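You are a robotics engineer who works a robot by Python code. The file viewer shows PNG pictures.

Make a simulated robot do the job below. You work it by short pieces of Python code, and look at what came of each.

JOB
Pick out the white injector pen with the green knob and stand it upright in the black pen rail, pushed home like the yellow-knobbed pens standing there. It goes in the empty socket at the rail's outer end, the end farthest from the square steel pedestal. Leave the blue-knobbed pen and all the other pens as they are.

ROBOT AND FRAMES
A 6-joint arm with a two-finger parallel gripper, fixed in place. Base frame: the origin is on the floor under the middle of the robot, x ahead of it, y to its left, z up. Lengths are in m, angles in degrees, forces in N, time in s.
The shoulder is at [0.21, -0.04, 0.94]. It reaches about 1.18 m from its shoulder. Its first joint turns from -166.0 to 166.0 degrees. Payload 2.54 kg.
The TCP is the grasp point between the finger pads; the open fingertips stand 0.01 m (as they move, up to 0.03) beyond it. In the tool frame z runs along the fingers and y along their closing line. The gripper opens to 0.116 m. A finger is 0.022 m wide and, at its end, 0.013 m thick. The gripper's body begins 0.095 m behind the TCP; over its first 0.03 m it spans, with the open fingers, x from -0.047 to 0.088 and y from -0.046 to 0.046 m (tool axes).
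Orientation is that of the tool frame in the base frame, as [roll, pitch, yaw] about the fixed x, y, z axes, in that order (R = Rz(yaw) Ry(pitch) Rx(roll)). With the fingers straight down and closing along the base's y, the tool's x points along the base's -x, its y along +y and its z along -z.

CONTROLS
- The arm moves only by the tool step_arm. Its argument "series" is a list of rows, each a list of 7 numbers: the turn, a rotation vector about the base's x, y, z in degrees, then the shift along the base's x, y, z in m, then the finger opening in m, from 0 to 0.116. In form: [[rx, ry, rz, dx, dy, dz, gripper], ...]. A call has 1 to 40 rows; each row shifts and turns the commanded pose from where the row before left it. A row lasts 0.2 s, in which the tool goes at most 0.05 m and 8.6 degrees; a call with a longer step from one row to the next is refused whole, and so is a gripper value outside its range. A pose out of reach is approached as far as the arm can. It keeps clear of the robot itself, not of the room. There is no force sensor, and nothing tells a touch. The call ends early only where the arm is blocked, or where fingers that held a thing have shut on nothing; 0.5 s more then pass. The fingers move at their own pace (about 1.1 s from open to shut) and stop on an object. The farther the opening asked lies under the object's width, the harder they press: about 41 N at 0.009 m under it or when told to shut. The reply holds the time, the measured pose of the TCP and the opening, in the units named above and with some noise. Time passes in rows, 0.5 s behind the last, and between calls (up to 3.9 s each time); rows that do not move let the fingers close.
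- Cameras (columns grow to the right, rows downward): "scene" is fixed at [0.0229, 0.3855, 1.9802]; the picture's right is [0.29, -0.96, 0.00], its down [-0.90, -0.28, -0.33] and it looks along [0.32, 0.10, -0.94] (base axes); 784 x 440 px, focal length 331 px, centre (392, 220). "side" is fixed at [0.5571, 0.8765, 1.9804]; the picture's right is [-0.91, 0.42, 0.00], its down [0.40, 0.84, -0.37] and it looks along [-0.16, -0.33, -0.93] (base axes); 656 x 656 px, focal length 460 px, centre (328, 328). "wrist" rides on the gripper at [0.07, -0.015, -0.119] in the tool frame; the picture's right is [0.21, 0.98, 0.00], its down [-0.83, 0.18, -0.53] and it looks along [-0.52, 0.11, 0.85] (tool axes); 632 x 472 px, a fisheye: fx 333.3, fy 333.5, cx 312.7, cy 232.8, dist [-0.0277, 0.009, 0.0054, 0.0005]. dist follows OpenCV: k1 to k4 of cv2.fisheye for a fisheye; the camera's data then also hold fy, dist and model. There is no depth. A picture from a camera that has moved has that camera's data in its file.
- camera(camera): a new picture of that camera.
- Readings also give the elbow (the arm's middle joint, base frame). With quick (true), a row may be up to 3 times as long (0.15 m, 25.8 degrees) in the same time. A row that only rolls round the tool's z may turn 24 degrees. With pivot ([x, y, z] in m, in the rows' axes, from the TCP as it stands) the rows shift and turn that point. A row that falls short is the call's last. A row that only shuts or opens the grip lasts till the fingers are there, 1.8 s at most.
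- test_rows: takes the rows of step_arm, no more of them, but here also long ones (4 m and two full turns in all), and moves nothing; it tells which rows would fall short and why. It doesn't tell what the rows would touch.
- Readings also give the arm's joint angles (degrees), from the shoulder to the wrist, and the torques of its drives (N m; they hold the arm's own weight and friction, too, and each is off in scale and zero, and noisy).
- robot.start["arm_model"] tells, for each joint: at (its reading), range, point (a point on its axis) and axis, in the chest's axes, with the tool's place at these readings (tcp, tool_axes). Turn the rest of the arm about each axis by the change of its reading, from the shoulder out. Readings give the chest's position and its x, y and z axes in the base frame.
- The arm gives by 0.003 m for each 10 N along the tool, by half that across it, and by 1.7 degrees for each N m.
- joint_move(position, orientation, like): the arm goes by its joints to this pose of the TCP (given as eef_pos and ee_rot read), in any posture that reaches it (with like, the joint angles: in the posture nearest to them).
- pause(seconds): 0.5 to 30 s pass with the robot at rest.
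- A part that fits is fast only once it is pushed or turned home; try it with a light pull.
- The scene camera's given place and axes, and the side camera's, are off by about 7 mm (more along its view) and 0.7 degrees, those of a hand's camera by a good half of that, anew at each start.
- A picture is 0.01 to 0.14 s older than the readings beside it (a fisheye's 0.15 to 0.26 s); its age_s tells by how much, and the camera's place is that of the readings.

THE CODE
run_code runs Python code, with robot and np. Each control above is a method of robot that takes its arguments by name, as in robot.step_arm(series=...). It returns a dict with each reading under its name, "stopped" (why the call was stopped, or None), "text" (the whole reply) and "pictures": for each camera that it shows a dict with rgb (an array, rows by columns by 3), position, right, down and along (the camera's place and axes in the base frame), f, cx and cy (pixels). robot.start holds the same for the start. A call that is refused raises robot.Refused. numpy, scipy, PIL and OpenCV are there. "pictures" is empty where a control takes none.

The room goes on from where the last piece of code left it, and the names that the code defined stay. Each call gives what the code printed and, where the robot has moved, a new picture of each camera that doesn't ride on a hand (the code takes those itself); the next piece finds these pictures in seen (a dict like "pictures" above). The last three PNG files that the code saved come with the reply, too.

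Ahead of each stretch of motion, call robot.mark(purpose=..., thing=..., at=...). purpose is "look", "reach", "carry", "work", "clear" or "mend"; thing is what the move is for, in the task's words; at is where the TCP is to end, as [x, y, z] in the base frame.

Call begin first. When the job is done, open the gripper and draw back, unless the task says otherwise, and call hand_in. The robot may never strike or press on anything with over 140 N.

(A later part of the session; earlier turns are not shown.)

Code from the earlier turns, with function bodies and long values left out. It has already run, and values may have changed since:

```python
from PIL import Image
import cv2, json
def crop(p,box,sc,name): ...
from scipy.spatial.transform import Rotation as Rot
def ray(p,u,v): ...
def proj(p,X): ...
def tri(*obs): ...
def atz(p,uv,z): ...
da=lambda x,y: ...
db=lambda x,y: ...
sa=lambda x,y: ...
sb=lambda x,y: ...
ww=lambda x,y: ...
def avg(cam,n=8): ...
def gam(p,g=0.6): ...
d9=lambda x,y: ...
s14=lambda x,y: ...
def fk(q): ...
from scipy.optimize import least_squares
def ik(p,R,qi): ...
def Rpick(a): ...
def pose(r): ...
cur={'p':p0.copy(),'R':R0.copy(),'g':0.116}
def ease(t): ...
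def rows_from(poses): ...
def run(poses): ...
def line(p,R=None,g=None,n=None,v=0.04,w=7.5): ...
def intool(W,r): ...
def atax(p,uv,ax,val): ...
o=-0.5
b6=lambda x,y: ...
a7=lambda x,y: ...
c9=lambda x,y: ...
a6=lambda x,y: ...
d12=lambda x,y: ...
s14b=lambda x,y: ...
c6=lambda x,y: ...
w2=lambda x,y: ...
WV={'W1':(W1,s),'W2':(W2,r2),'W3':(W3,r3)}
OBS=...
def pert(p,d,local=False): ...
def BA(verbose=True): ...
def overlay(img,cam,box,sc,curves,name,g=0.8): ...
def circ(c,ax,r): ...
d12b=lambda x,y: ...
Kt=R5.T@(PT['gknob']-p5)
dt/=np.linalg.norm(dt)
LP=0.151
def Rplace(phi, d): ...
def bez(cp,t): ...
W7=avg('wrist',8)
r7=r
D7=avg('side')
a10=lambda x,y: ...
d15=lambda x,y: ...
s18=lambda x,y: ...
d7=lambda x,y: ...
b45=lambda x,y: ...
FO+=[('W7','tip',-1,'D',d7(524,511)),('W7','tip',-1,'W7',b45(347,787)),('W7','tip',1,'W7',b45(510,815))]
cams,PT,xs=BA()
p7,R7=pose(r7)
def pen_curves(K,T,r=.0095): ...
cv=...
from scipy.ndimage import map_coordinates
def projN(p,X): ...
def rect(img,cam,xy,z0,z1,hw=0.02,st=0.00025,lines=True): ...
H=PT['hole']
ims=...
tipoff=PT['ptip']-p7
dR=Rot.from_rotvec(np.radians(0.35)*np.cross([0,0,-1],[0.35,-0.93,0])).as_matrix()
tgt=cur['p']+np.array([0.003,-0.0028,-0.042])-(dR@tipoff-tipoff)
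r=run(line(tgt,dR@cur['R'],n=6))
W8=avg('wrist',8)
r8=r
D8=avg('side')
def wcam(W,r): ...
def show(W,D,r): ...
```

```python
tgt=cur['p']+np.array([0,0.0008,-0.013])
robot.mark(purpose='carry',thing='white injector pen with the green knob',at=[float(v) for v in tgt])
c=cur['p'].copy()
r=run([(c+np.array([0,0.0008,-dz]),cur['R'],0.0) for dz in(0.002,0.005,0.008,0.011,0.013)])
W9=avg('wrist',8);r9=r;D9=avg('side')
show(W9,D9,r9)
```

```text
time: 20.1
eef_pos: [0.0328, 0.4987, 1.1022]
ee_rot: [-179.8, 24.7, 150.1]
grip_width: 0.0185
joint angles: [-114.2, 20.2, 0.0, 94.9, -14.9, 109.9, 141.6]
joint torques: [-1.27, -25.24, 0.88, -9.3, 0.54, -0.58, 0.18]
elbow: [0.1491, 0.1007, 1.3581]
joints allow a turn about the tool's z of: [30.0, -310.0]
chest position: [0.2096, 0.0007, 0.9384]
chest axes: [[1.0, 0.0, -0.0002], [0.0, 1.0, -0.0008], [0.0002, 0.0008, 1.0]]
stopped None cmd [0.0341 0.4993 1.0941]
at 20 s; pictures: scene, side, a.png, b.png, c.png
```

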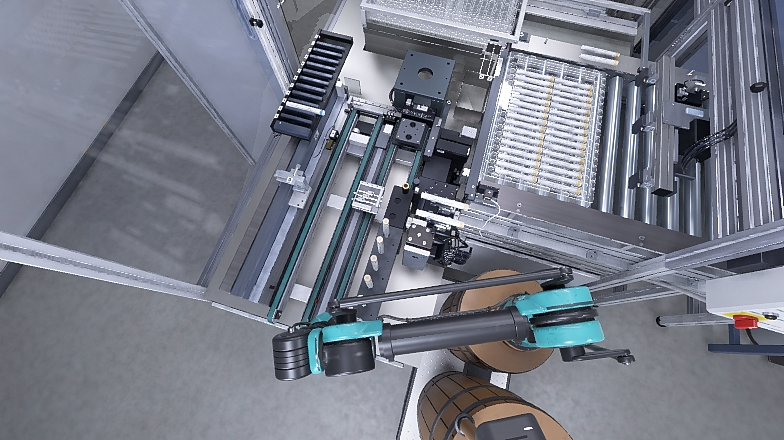

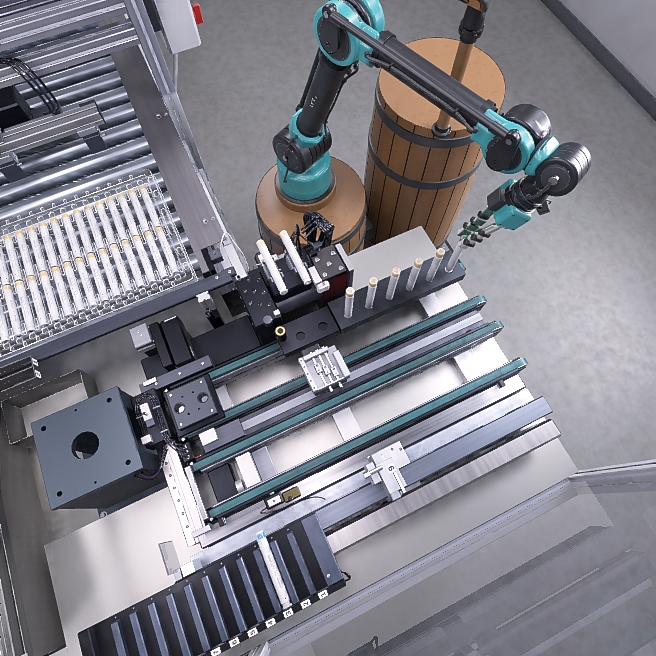

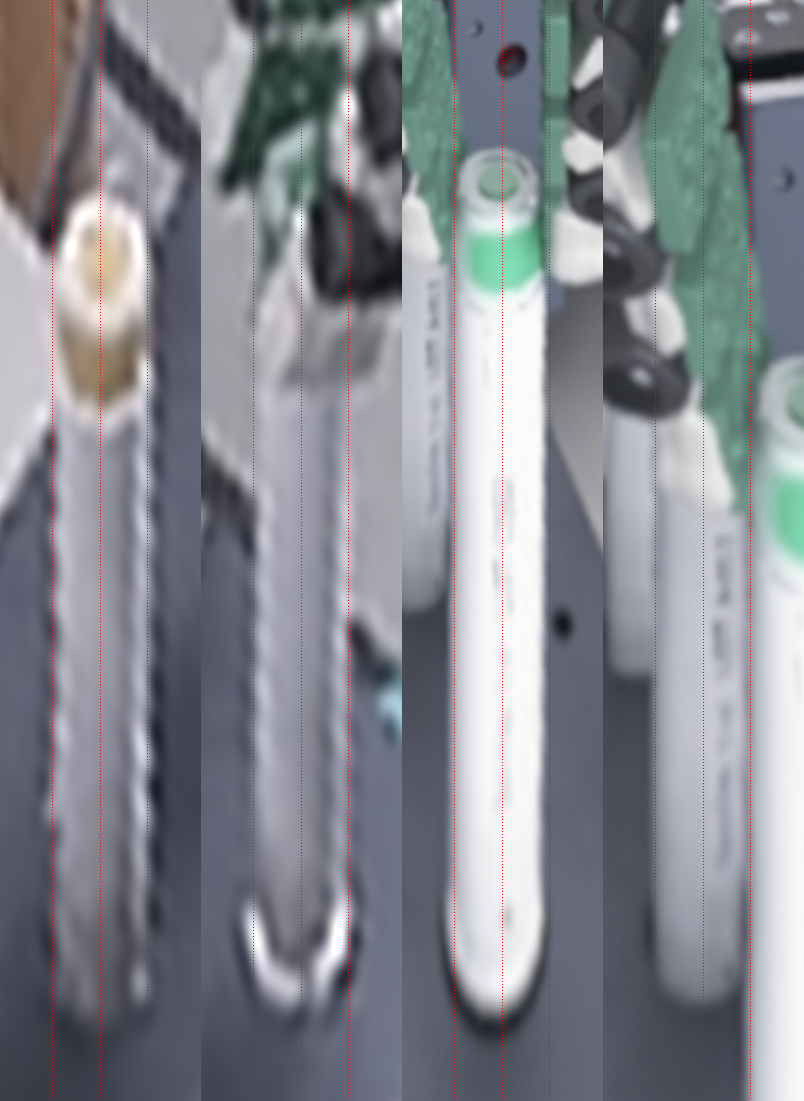

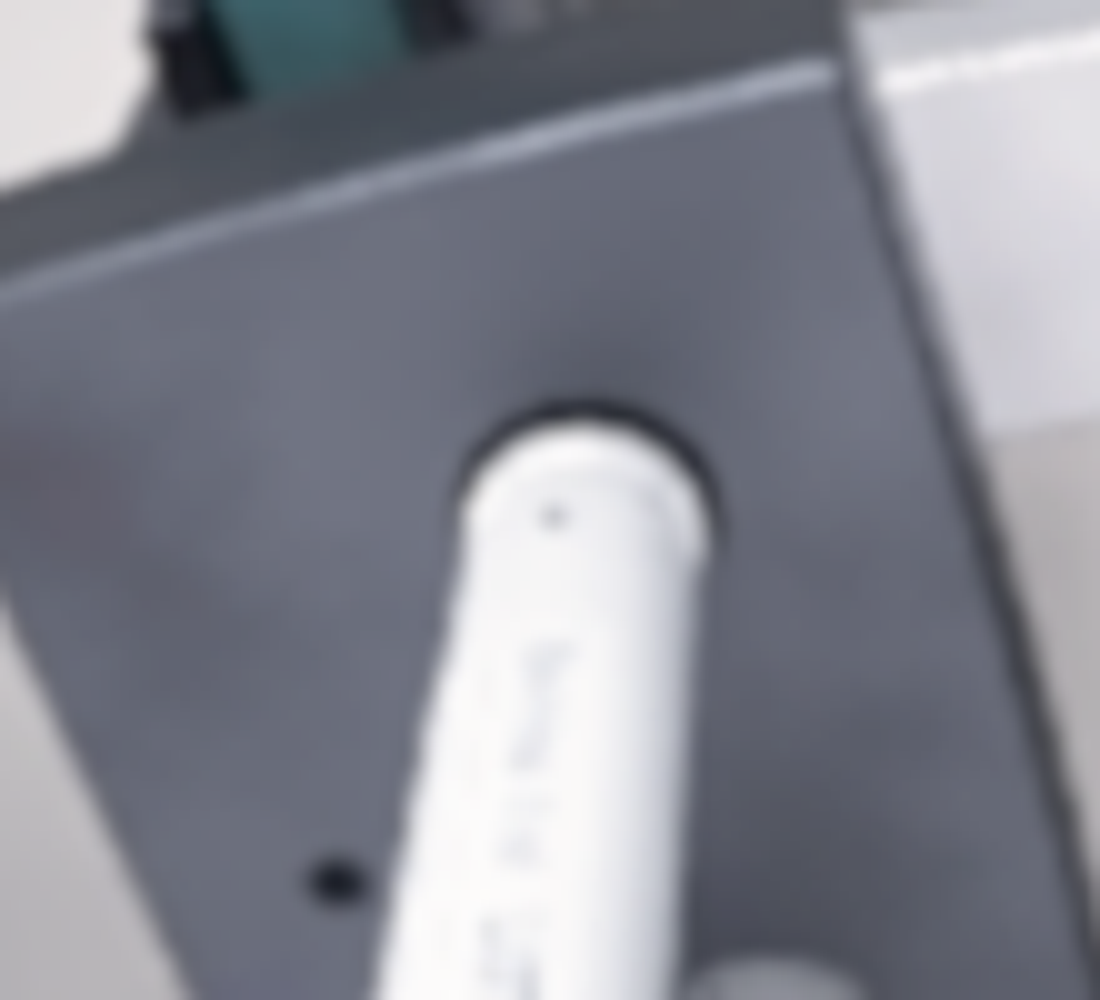

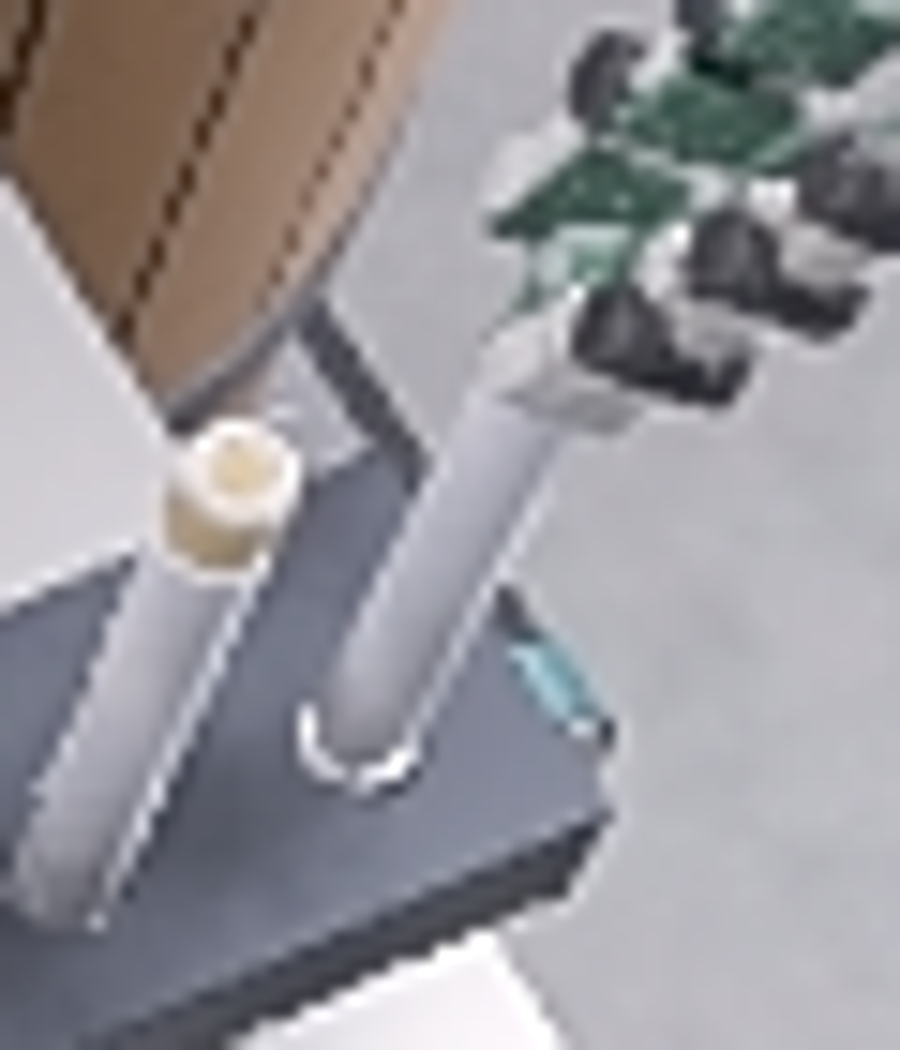

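```python
c=cur['p'].copy()
tgt=np.array([c[0]-0.0012,c[1]+0.0005,1.1015])
robot.mark(purpose='mend',thing='white injector pen with the green knob',at=[float(v) for v in tgt])
r=run([(np.array([c[0],c[1],1.099]),cur['R'],0.0),(tgt,cur['R'],0.0)])
W10=avg('wrist',8);r10=r;D10=avg('side')
show(W10,D10,r10)
```

```text
time: 20.9
eef_pos: [0.0325, 0.5016, 1.1021]
ee_rot: [-179.4, 24.4, 150.2]
grip_width: 0.0185
joint angles: [-114.1, 20.2, 0.0, 94.5, -14.5, 109.7, 141.4]
joint torques: [-1.63, -27.73, 0.79, -15.86, -0.62, 0.48, 0.3]
elbow: [0.1478, 0.0999, 1.3571]
joints allow a turn about the tool's z of: [30.0, -310.0]
chest position: [0.2096, 0.0012, 0.9383]
chest axes: [[1.0, 0.0, -0.0003], [0.0, 1.0, -0.0013], [0.0003, 0.0013, 1.0]]
stopped None cmd [0.0329 0.4998 1.1015]
at 21 s; pictures: scene, side, a.png, b.png, c.png
```

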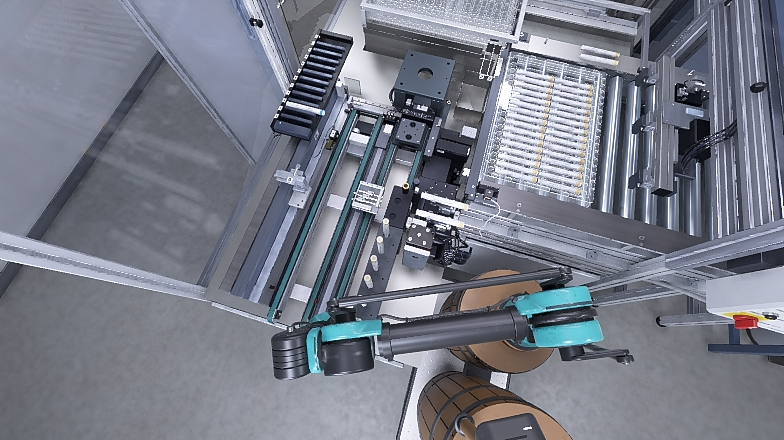

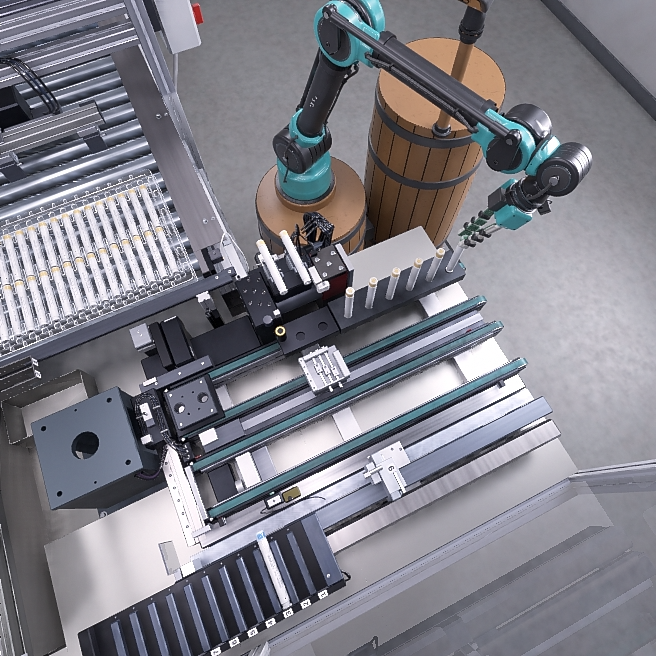

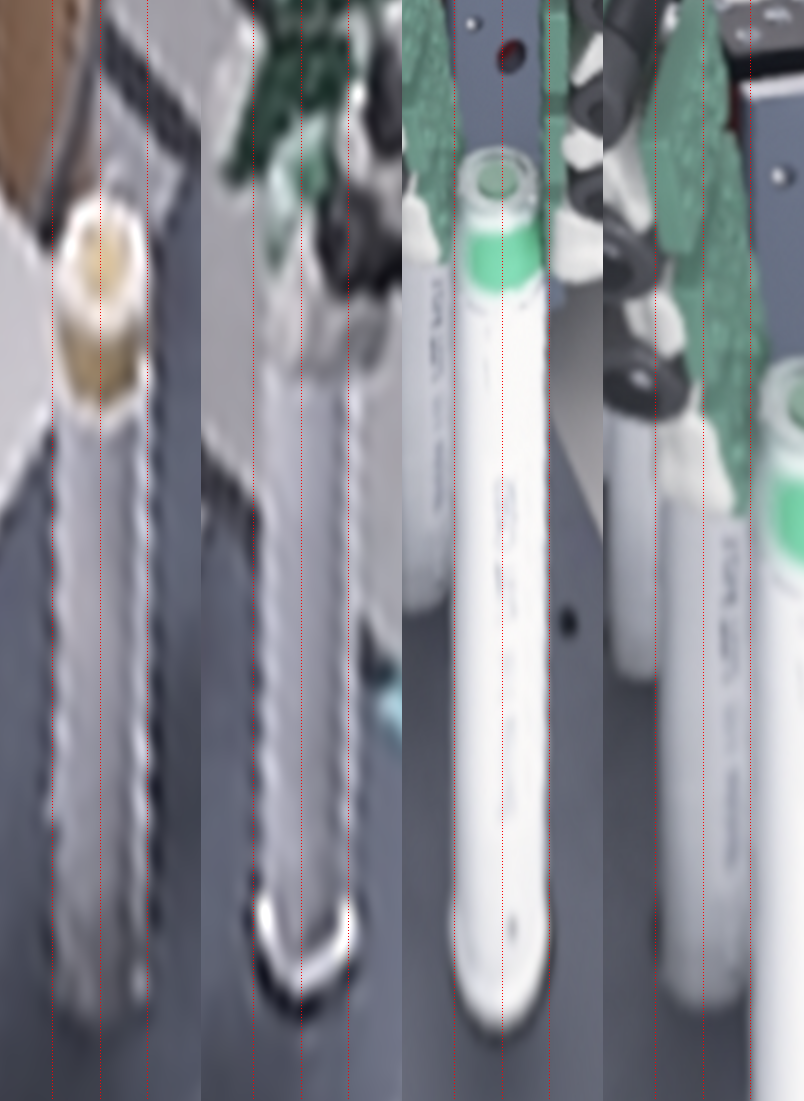

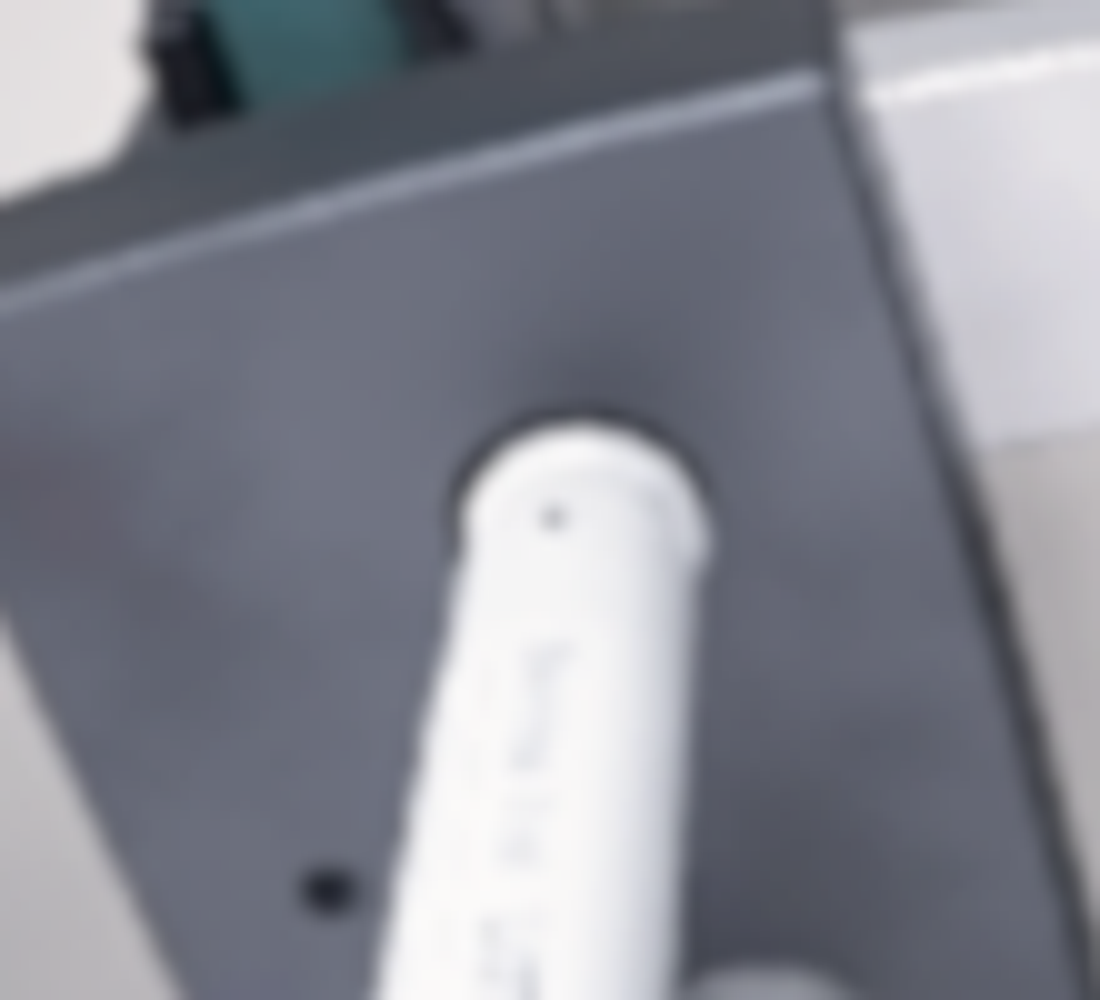

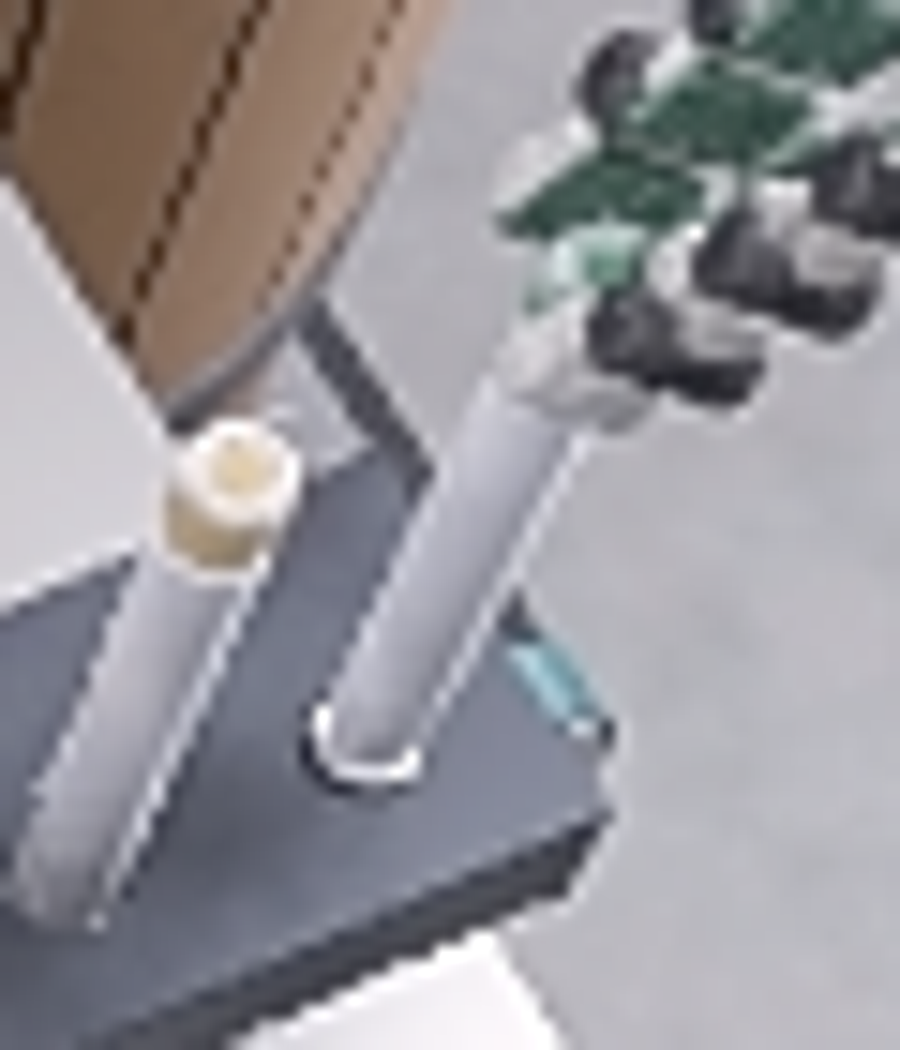

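```python
def plane(img,cam,c,z,hw=0.02,st=0.0001):
    a=np.arange(-hw,hw+1e-9,st);X=np.zeros((len(a),len(a),3));X[...,0]=c[0]+a[None,:];X[...,1]=c[1]-a[:,None];X[...,2]=z
    u,w=projN(cam,X)
    return np.stack([map_coordinates(img['rgb'][...,k].astype(float),[w,u],order=3) for k in range(3)],-1).clip(0,255)
def edgefit(img,cam,c,z,angs,sign,r0=0.0075,r1=0.0125,fixr=None):
    G=img['rgb'].astype(float).mean(-1);rr=np.arange(r0,r1,0.00005);pts=[]
    for t in np.radians(angs):
        X=np.stack([c[0]+rr*np.cos(t),c[1]+rr*np.sin(t),rr*0+z],-1);u,w=projN(cam,X)
        g=np.gradient(map_coordinates(G,[w,u],order=3))*sign
        gg=np.clip(g-0.5*g.max(),0,None);rm=(gg*rr).sum()/gg.sum();pts.append([c[0]+rm*np.cos(t),c[1]+rm*np.sin(t)])
    pts=np.array(pts);so=least_squares(lambda x:np.hypot(*(pts-x[:2]).T)-(fixr or x[2]),[c[0],c[1],.01],x_scale=1e-3)
    return so.x,np.std(so.fun)
def blob(img,cam,c,z):
    im=plane(img,cam,c,z,0.004).mean(-1);w=np.clip(0.5*(np.median(im)+im.min())-im,0,None);a=np.arange(-.004,.004+1e-9,.0001)
    return np.array([c[0]+(w.sum(0)*a).sum()/w.sum(),c[1]-(w.sum(1)*a).sum()/w.sum()])
zp=H[2];sm=atz(cams['W7'],a10(467,765),zp)
c7=wcam(W7,r7);c8=wcam(W8,r8)
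h7=edgefit(W7,c7,H,zp,np.arange(30,285,8),1);print('hole7',(h7[0]-[*H[:2],0])*1e3,h7[1]*1e3,'small',(blob(W7,c7,sm,zp)-sm[:2])*1e3)
h8=edgefit(W8,c8,H,zp,np.arange(85,230,8),1);print('hole8',(h8[0]-[*H[:2],0])*1e3,h8[1]*1e3,'small',(blob(W8,c8,sm,zp)-sm[:2])*1e3)
hs=edgefit(D7,cams['D'],H,zp,np.arange(0,360,8),1,r0=.007,r1=.014);print('hole side',(hs[0]-[*H[:2],0])*1e3)
ims=[]
for W,r_,D in((W9,r9,D9),(W10,r10,D10)):
    cc=wcam(W,r_)
    t=edgefit(W,cc,H,zp,np.arange(67,248,6),-1);t2=edgefit(W7,cc,H,zp,np.arange(67,248,6),-1);b=blob(W,cc,sm,zp)-sm[:2]
    print('tip',(t[0]-[*H[:2],0])*1e3,(t2[0]-[*H[:2],0])*1e3,t[1]*1e3,'small',b*1e3)
    t=edgefit(D,cams['D'],H,zp,np.arange(-53,128,6),-1,r0=.007,r1=.014);print(' side tip',(t[0]-[*H[:2],0])*1e3,t[1]*1e3)
    row=[]
    for im in(plane(W,cc,H[:2]+b,zp),plane(D,cams['D'],H,zp)):
        im=im.astype(np.uint8).copy();cv2.circle(im,(200,200),105,(0,255,0),1,cv2.LINE_AA);row.append(im)
    ims.append(np.vstack(row))
row=[]
for im in(plane(W7,c7,H,zp),plane(D7,cams['D'],H,zp)):
    im=im.astype(np.uint8).copy();cv2.circle(im,(200,200),105,(0,255,0),1,cv2.LINE_AA);row.append(im)
Image.fromarray(np.hstack([np.vstack(row)]+ims)).save('a.png')
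```

```text
hole7 [-0.0412 -0.5657 10.3494] 0.09498251792305142 small [ 0.2614 -0.56  ]
hole8 [-0.6509  1.0905 10.4674] 0.09176604006634606 small [-0.9703  1.651 ]
hole side [ 0.2277  0.5211 10.0541]
tip [1.8342 0.6363 9.5889] [1.7633 0.696  9.6015] 0.10605134062994205 small [0.7816 1.9516]
 side tip [ 0.1959 -0.9787  9.9717] 0.32211314710492067
tip [0.8145 0.297  9.6265] [0.5251 0.5054 9.5933] 0.07311084563903014 small [-0.0961  0.4365]
 side tip [-2.1339 -0.453   9.8007] 0.3133030150793446
at 21 s; pictures: a.png
```

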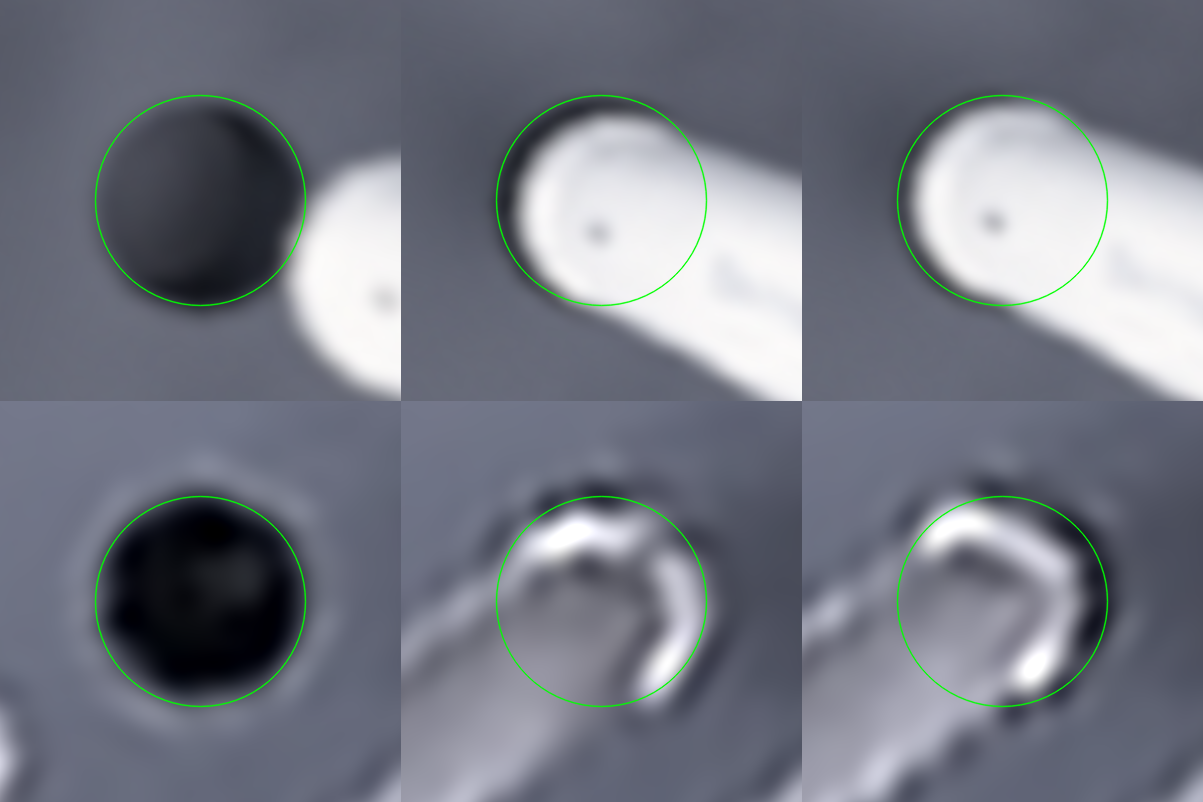

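```python
c=cur['p'].copy()
tgt=c+np.array([0.0004,-0.0003,-0.005])
robot.mark(purpose='work',thing='white injector pen with the green knob',at=[float(v) for v in tgt])
r=run([(c+np.array([0.0004,-0.0003,-dz]),cur['R'],0.0) for dz in(0.0005,0.002,0.0035,0.005)])
W11=avg('wrist',8);r11=r;D11=avg('side')
show(W11,D11,r11)
```

```text
time: 22.0
eef_pos: [0.0326, 0.4995, 1.0979]
ee_rot: [-179.5, 24.4, 150.2]
grip_width: 0.0185
joint angles: [-114.1, 20.3, 0.0, 95.2, -14.5, 109.8, 141.5]
joint torques: [-0.87, -27.26, 0.74, -16.11, -0.63, 0.55, 0.21]
elbow: [0.1478, 0.0999, 1.3571]
joints allow a turn about the tool's z of: [30.0, -310.0]
chest position: [0.2096, 0.0012, 0.9383]
chest axes: [[1.0, 0.0, -0.0003], [0.0, 1.0, -0.0013], [0.0003, 0.0013, 1.0]]
stopped None cmd [0.0333 0.4995 1.0965]
at 22 s; pictures: scene, side, a.png, b.png, c.png
```

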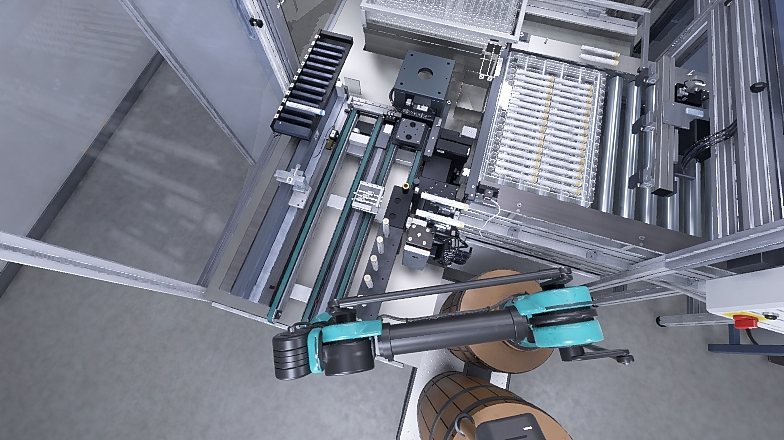

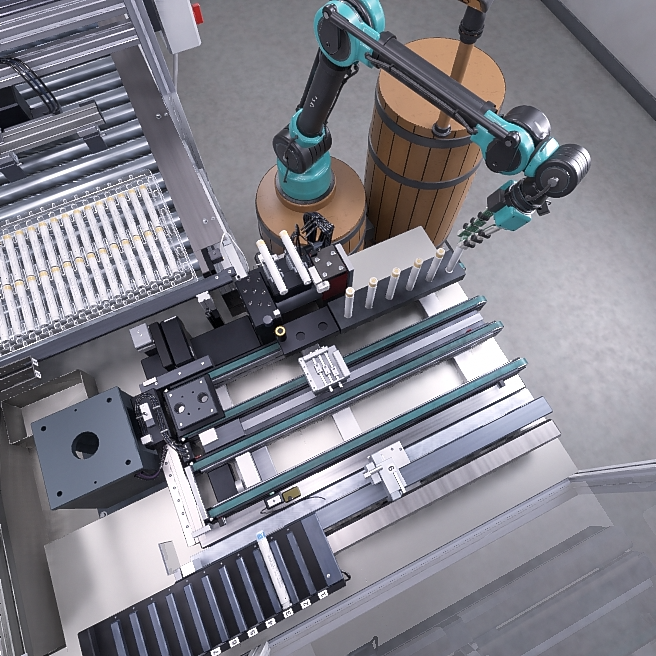

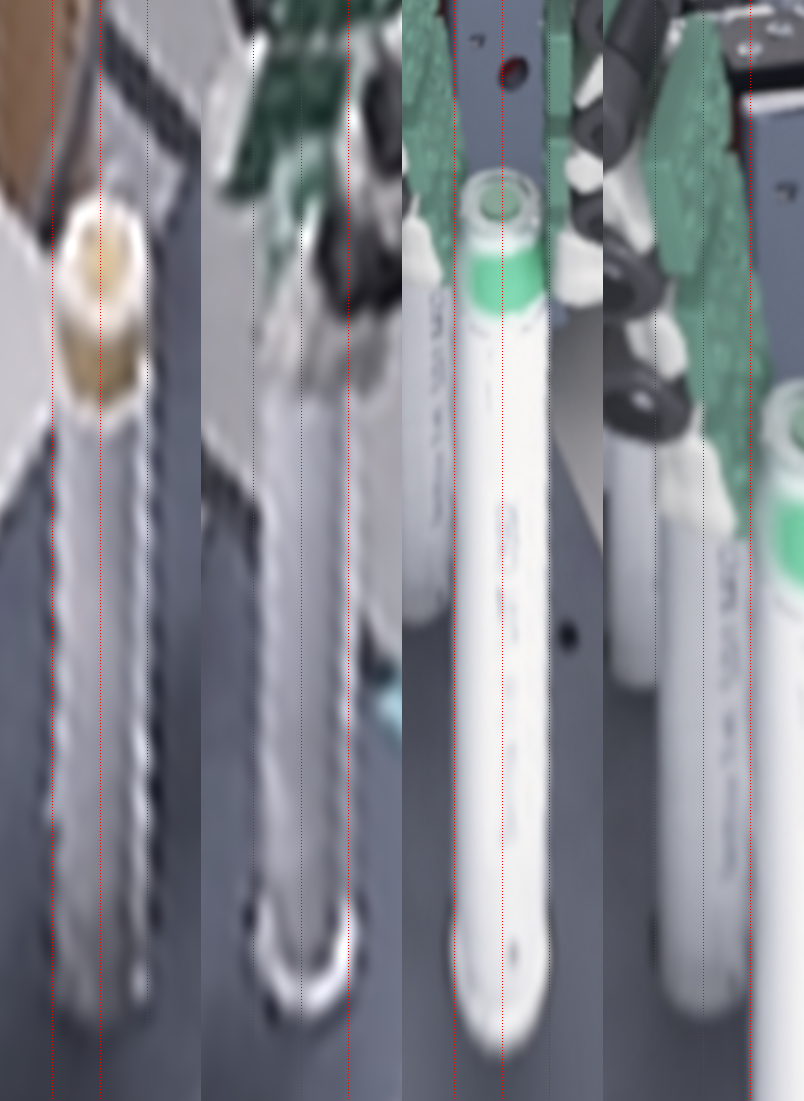

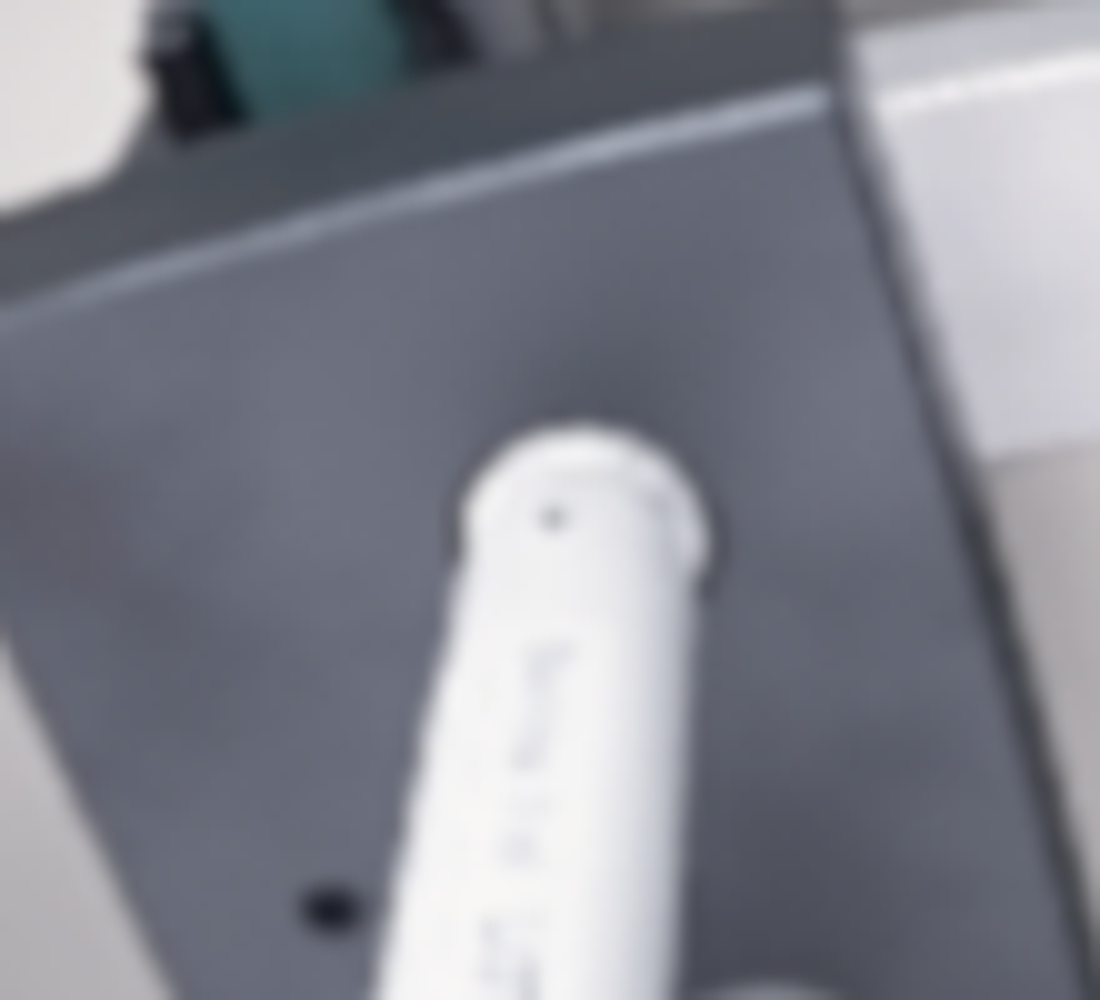

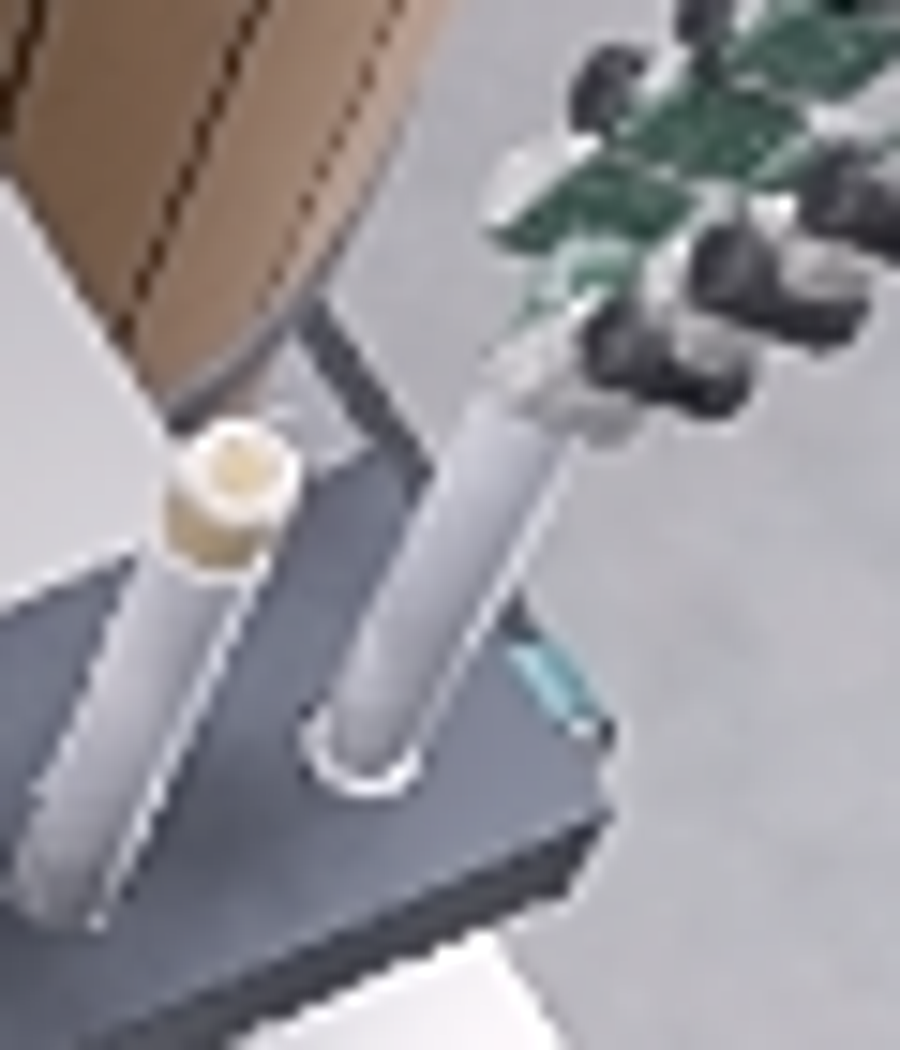

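```python
c=cur['p'].copy()
tgt=np.array([c[0]+0.0003,c[1]-0.0003,1.076])
robot.mark(purpose='work',thing='white injector pen with the green knob',at=[float(v) for v in tgt])
r=run(line(tgt,n=8))
W12=avg('wrist',8);r12=r;D12=avg('side')
show(W12,D12,r12)
crop(gam(W12,0.9),(240,10,420,240),4.5,'b.png')
```

```text
time: 23.6
eef_pos: [0.0329, 0.4998, 1.0848]
ee_rot: [-179.6, 24.6, 150.1]
grip_width: 0.0185
joint angles: [-114.1, 20.5, 0.0, 97.0, -14.7, 109.8, 141.5]
joint torques: [-1.47, -24.05, 0.75, -7.14, 0.72, -0.88, 0.21]
elbow: [0.1451, 0.1026, 1.3564]
joints allow a turn about the tool's z of: [30.0, -310.0]
chest position: [0.2099, 0.0005, 0.939]
chest axes: [[1.0, 0.0, -0.0002], [0.0, 1.0, -0.0006], [0.0002, 0.0006, 1.0]]
stopped None cmd [0.0336 0.4992 1.076 ]
at 24 s; pictures: scene, side, a.png, c.png, b.png
```

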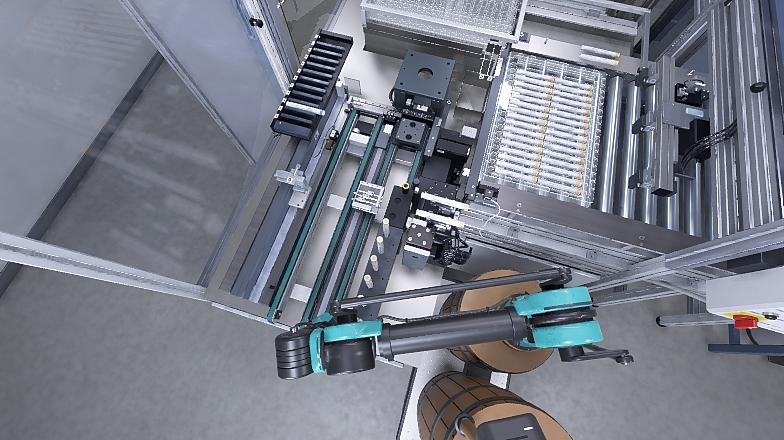

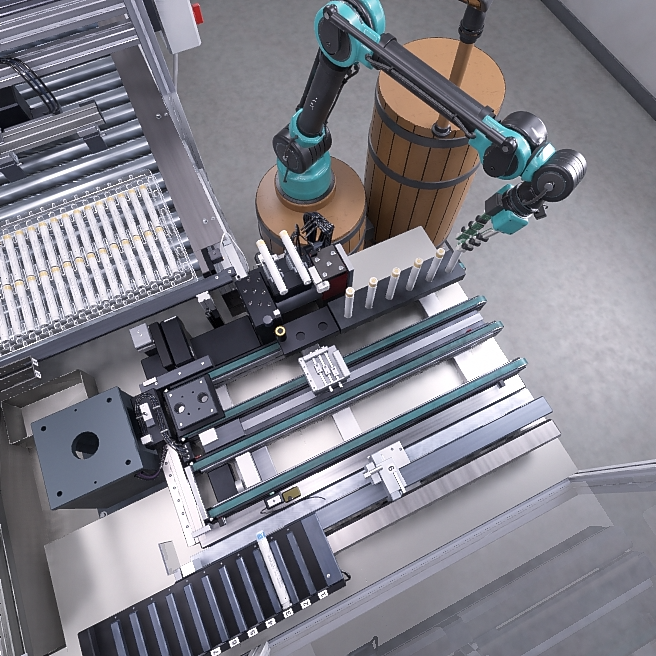

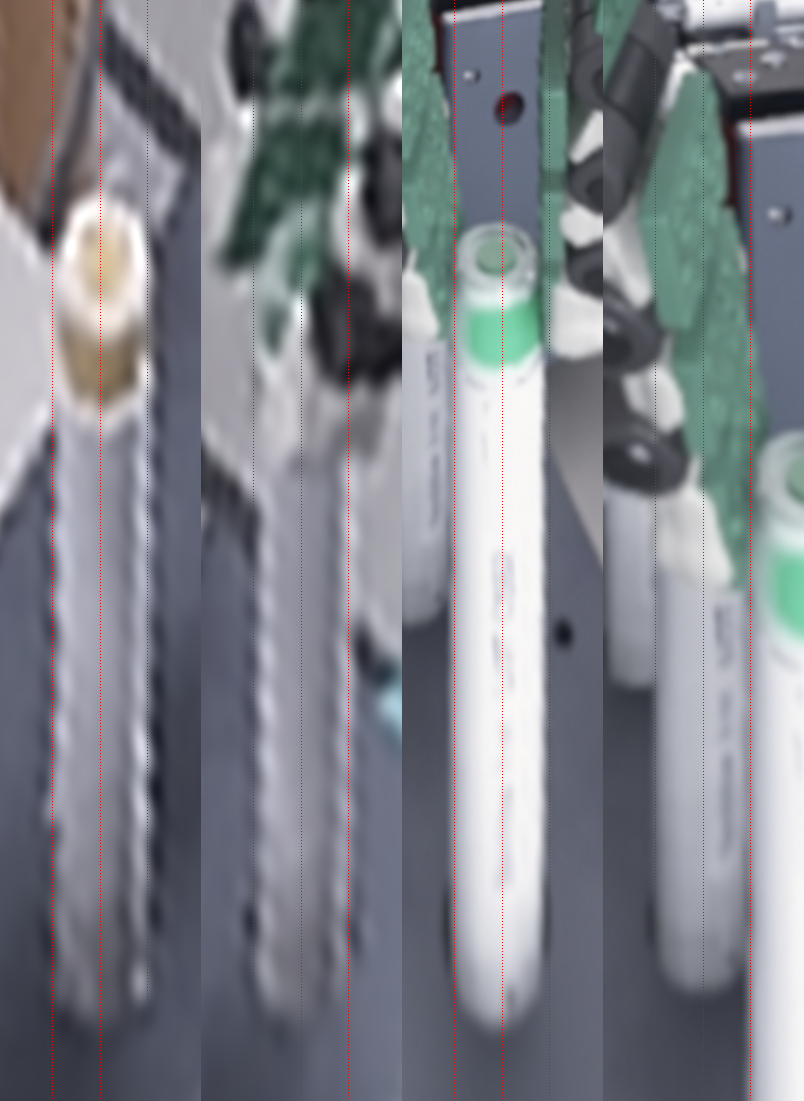

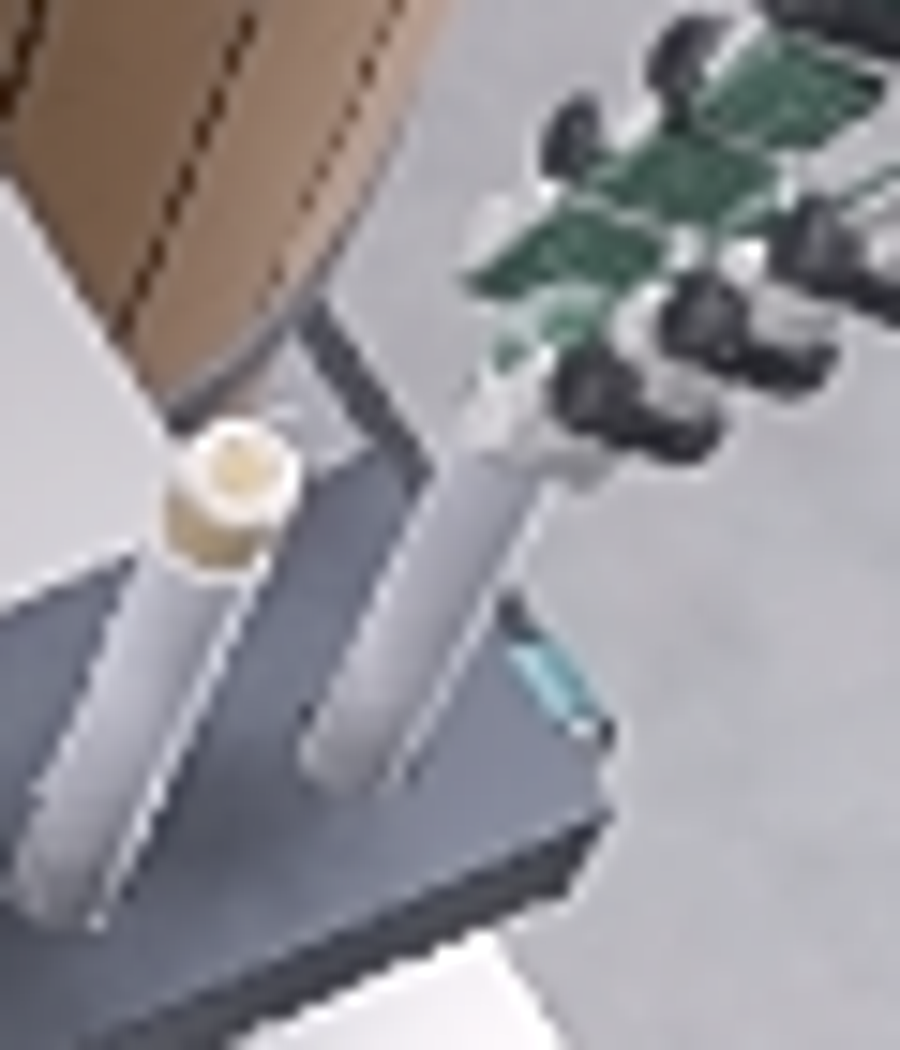

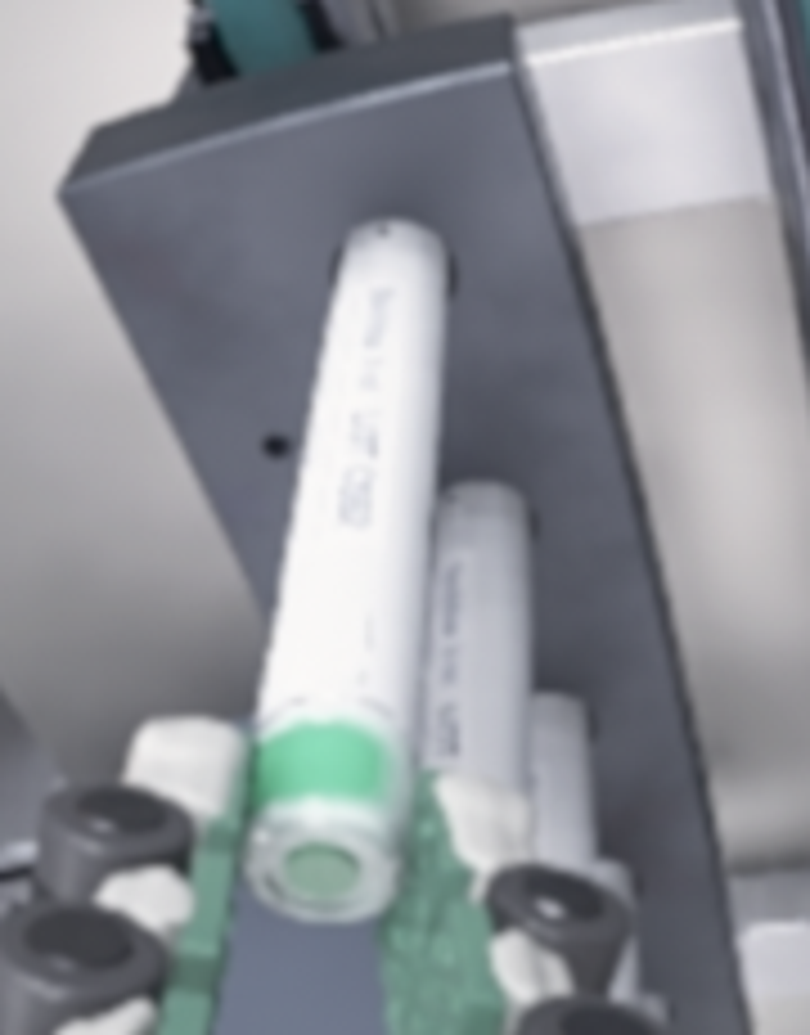

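```python
def unwrap(W,r_,xy,z0=0.925,z1=1.03,rad=0.009,st=0.0001):
    cam=wcam(W,r_);b=blob(W,cam,sm,zp)-sm[:2];b=blob(W,cam,sm[:2]+b,zp)-sm[:2];cam['position']=cam['position']-np.r_[b,0]
    v=cam['position'][:2]-xy[:2];a0=np.arctan2(v[1],v[0]);t=a0+np.linspace(-1.5,1.5,270);z=np.arange(z1,z0,-st)
    X=np.zeros((len(z),len(t),3));X[...,0]=xy[0]+rad*np.cos(t);X[...,1]=xy[1]+rad*np.sin(t);X[...,2]=z[:,None]
    u,w=projN(cam,X);G=W['rgb'].astype(float).mean(-1);im=map_coordinates(G,[w,u],order=3)
    hp=im-cv2.GaussianBlur(im,(1,0),sigmaX=0.1,sigmaY=25)
    print('small shift',b*1e3)
    return np.hstack([im.clip(0,255),(128+hp*7).clip(0,255)]).astype(np.uint8)
N0=np.array([H[0]+0.0577,H[1]])
Image.fromarray(np.hstack([unwrap(W12,r12,H),unwrap(W12,r12,N0)])).save('a.png')
crop(gam(W12,0.9),(295,45,385,145),10,'b.png')
```

```text
small shift [1.7236 0.8252]
small shift [1.7236 0.8252]
at 24 s; pictures: a.png, b.png
```

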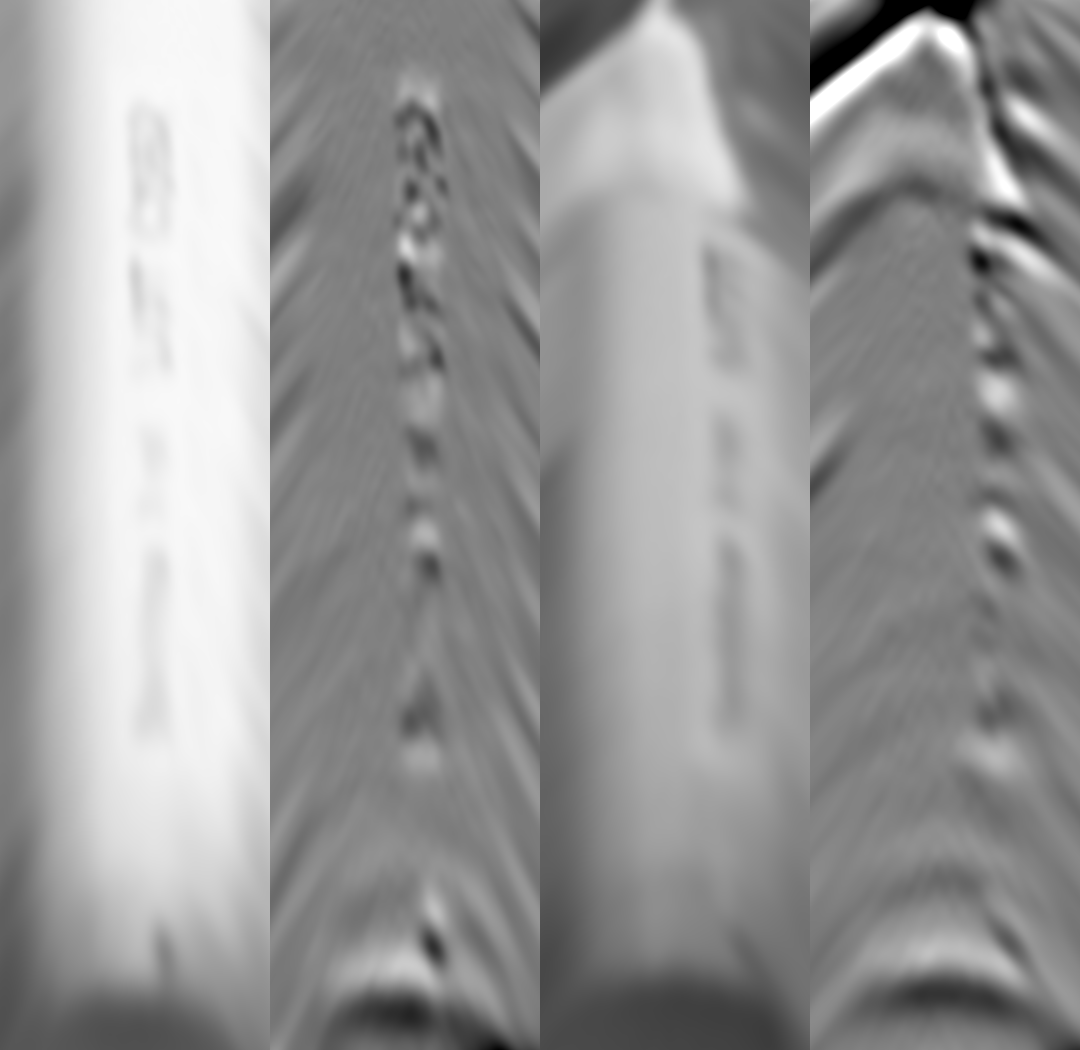

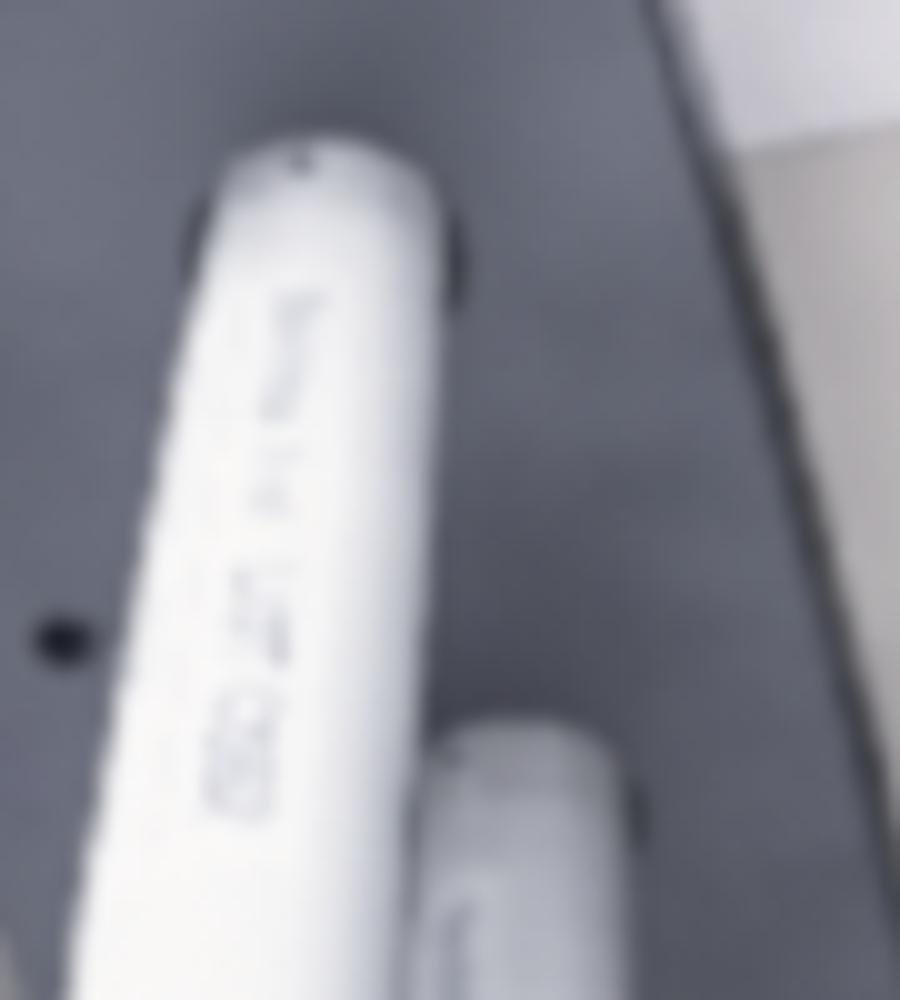

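```python
c=cur['p'].copy()
tgt=c+[0,0,-0.006]
robot.mark(purpose='work',thing='white injector pen with the green knob',at=[0.033,0.4995,1.084])
r=run(line(tgt,n=4))
W13=avg('wrist',8);r13=r
Image.fromarray(np.hstack([unwrap(W13,r13,H),unwrap(W13,r13,N0)])).save('a.png')
crop(gam(W13,0.9),(295,45,385,145),10,'b.png')
```

```text
time: 24.6
eef_pos: [0.0317, 0.4989, 1.0847]
ee_rot: [-179.8, 24.8, 150.1]
grip_width: 0.0185
joint angles: [-114.3, 20.6, 0.0, 97.2, -14.9, 110.1, 141.6]
joint torques: [-1.81, -21.64, 1.05, -1.45, 1.83, -2.21, 0.26]
elbow: [0.146, 0.1046, 1.3549]
joints allow a turn about the tool's z of: [30.0, -310.0]
chest position: [0.2102, -0.0001, 0.9396]
chest axes: [[1.0, 0.0, -0.0002], [0.0, 1.0, 0.0], [0.0002, 0.0, 1.0]]
stopped None cmd [0.0336 0.4992 1.07  ]
small shift [ 0.6857 -0.4064]
small shift [ 0.6857 -0.4064]
at 25 s; pictures: scene, side, a.png, b.png
```

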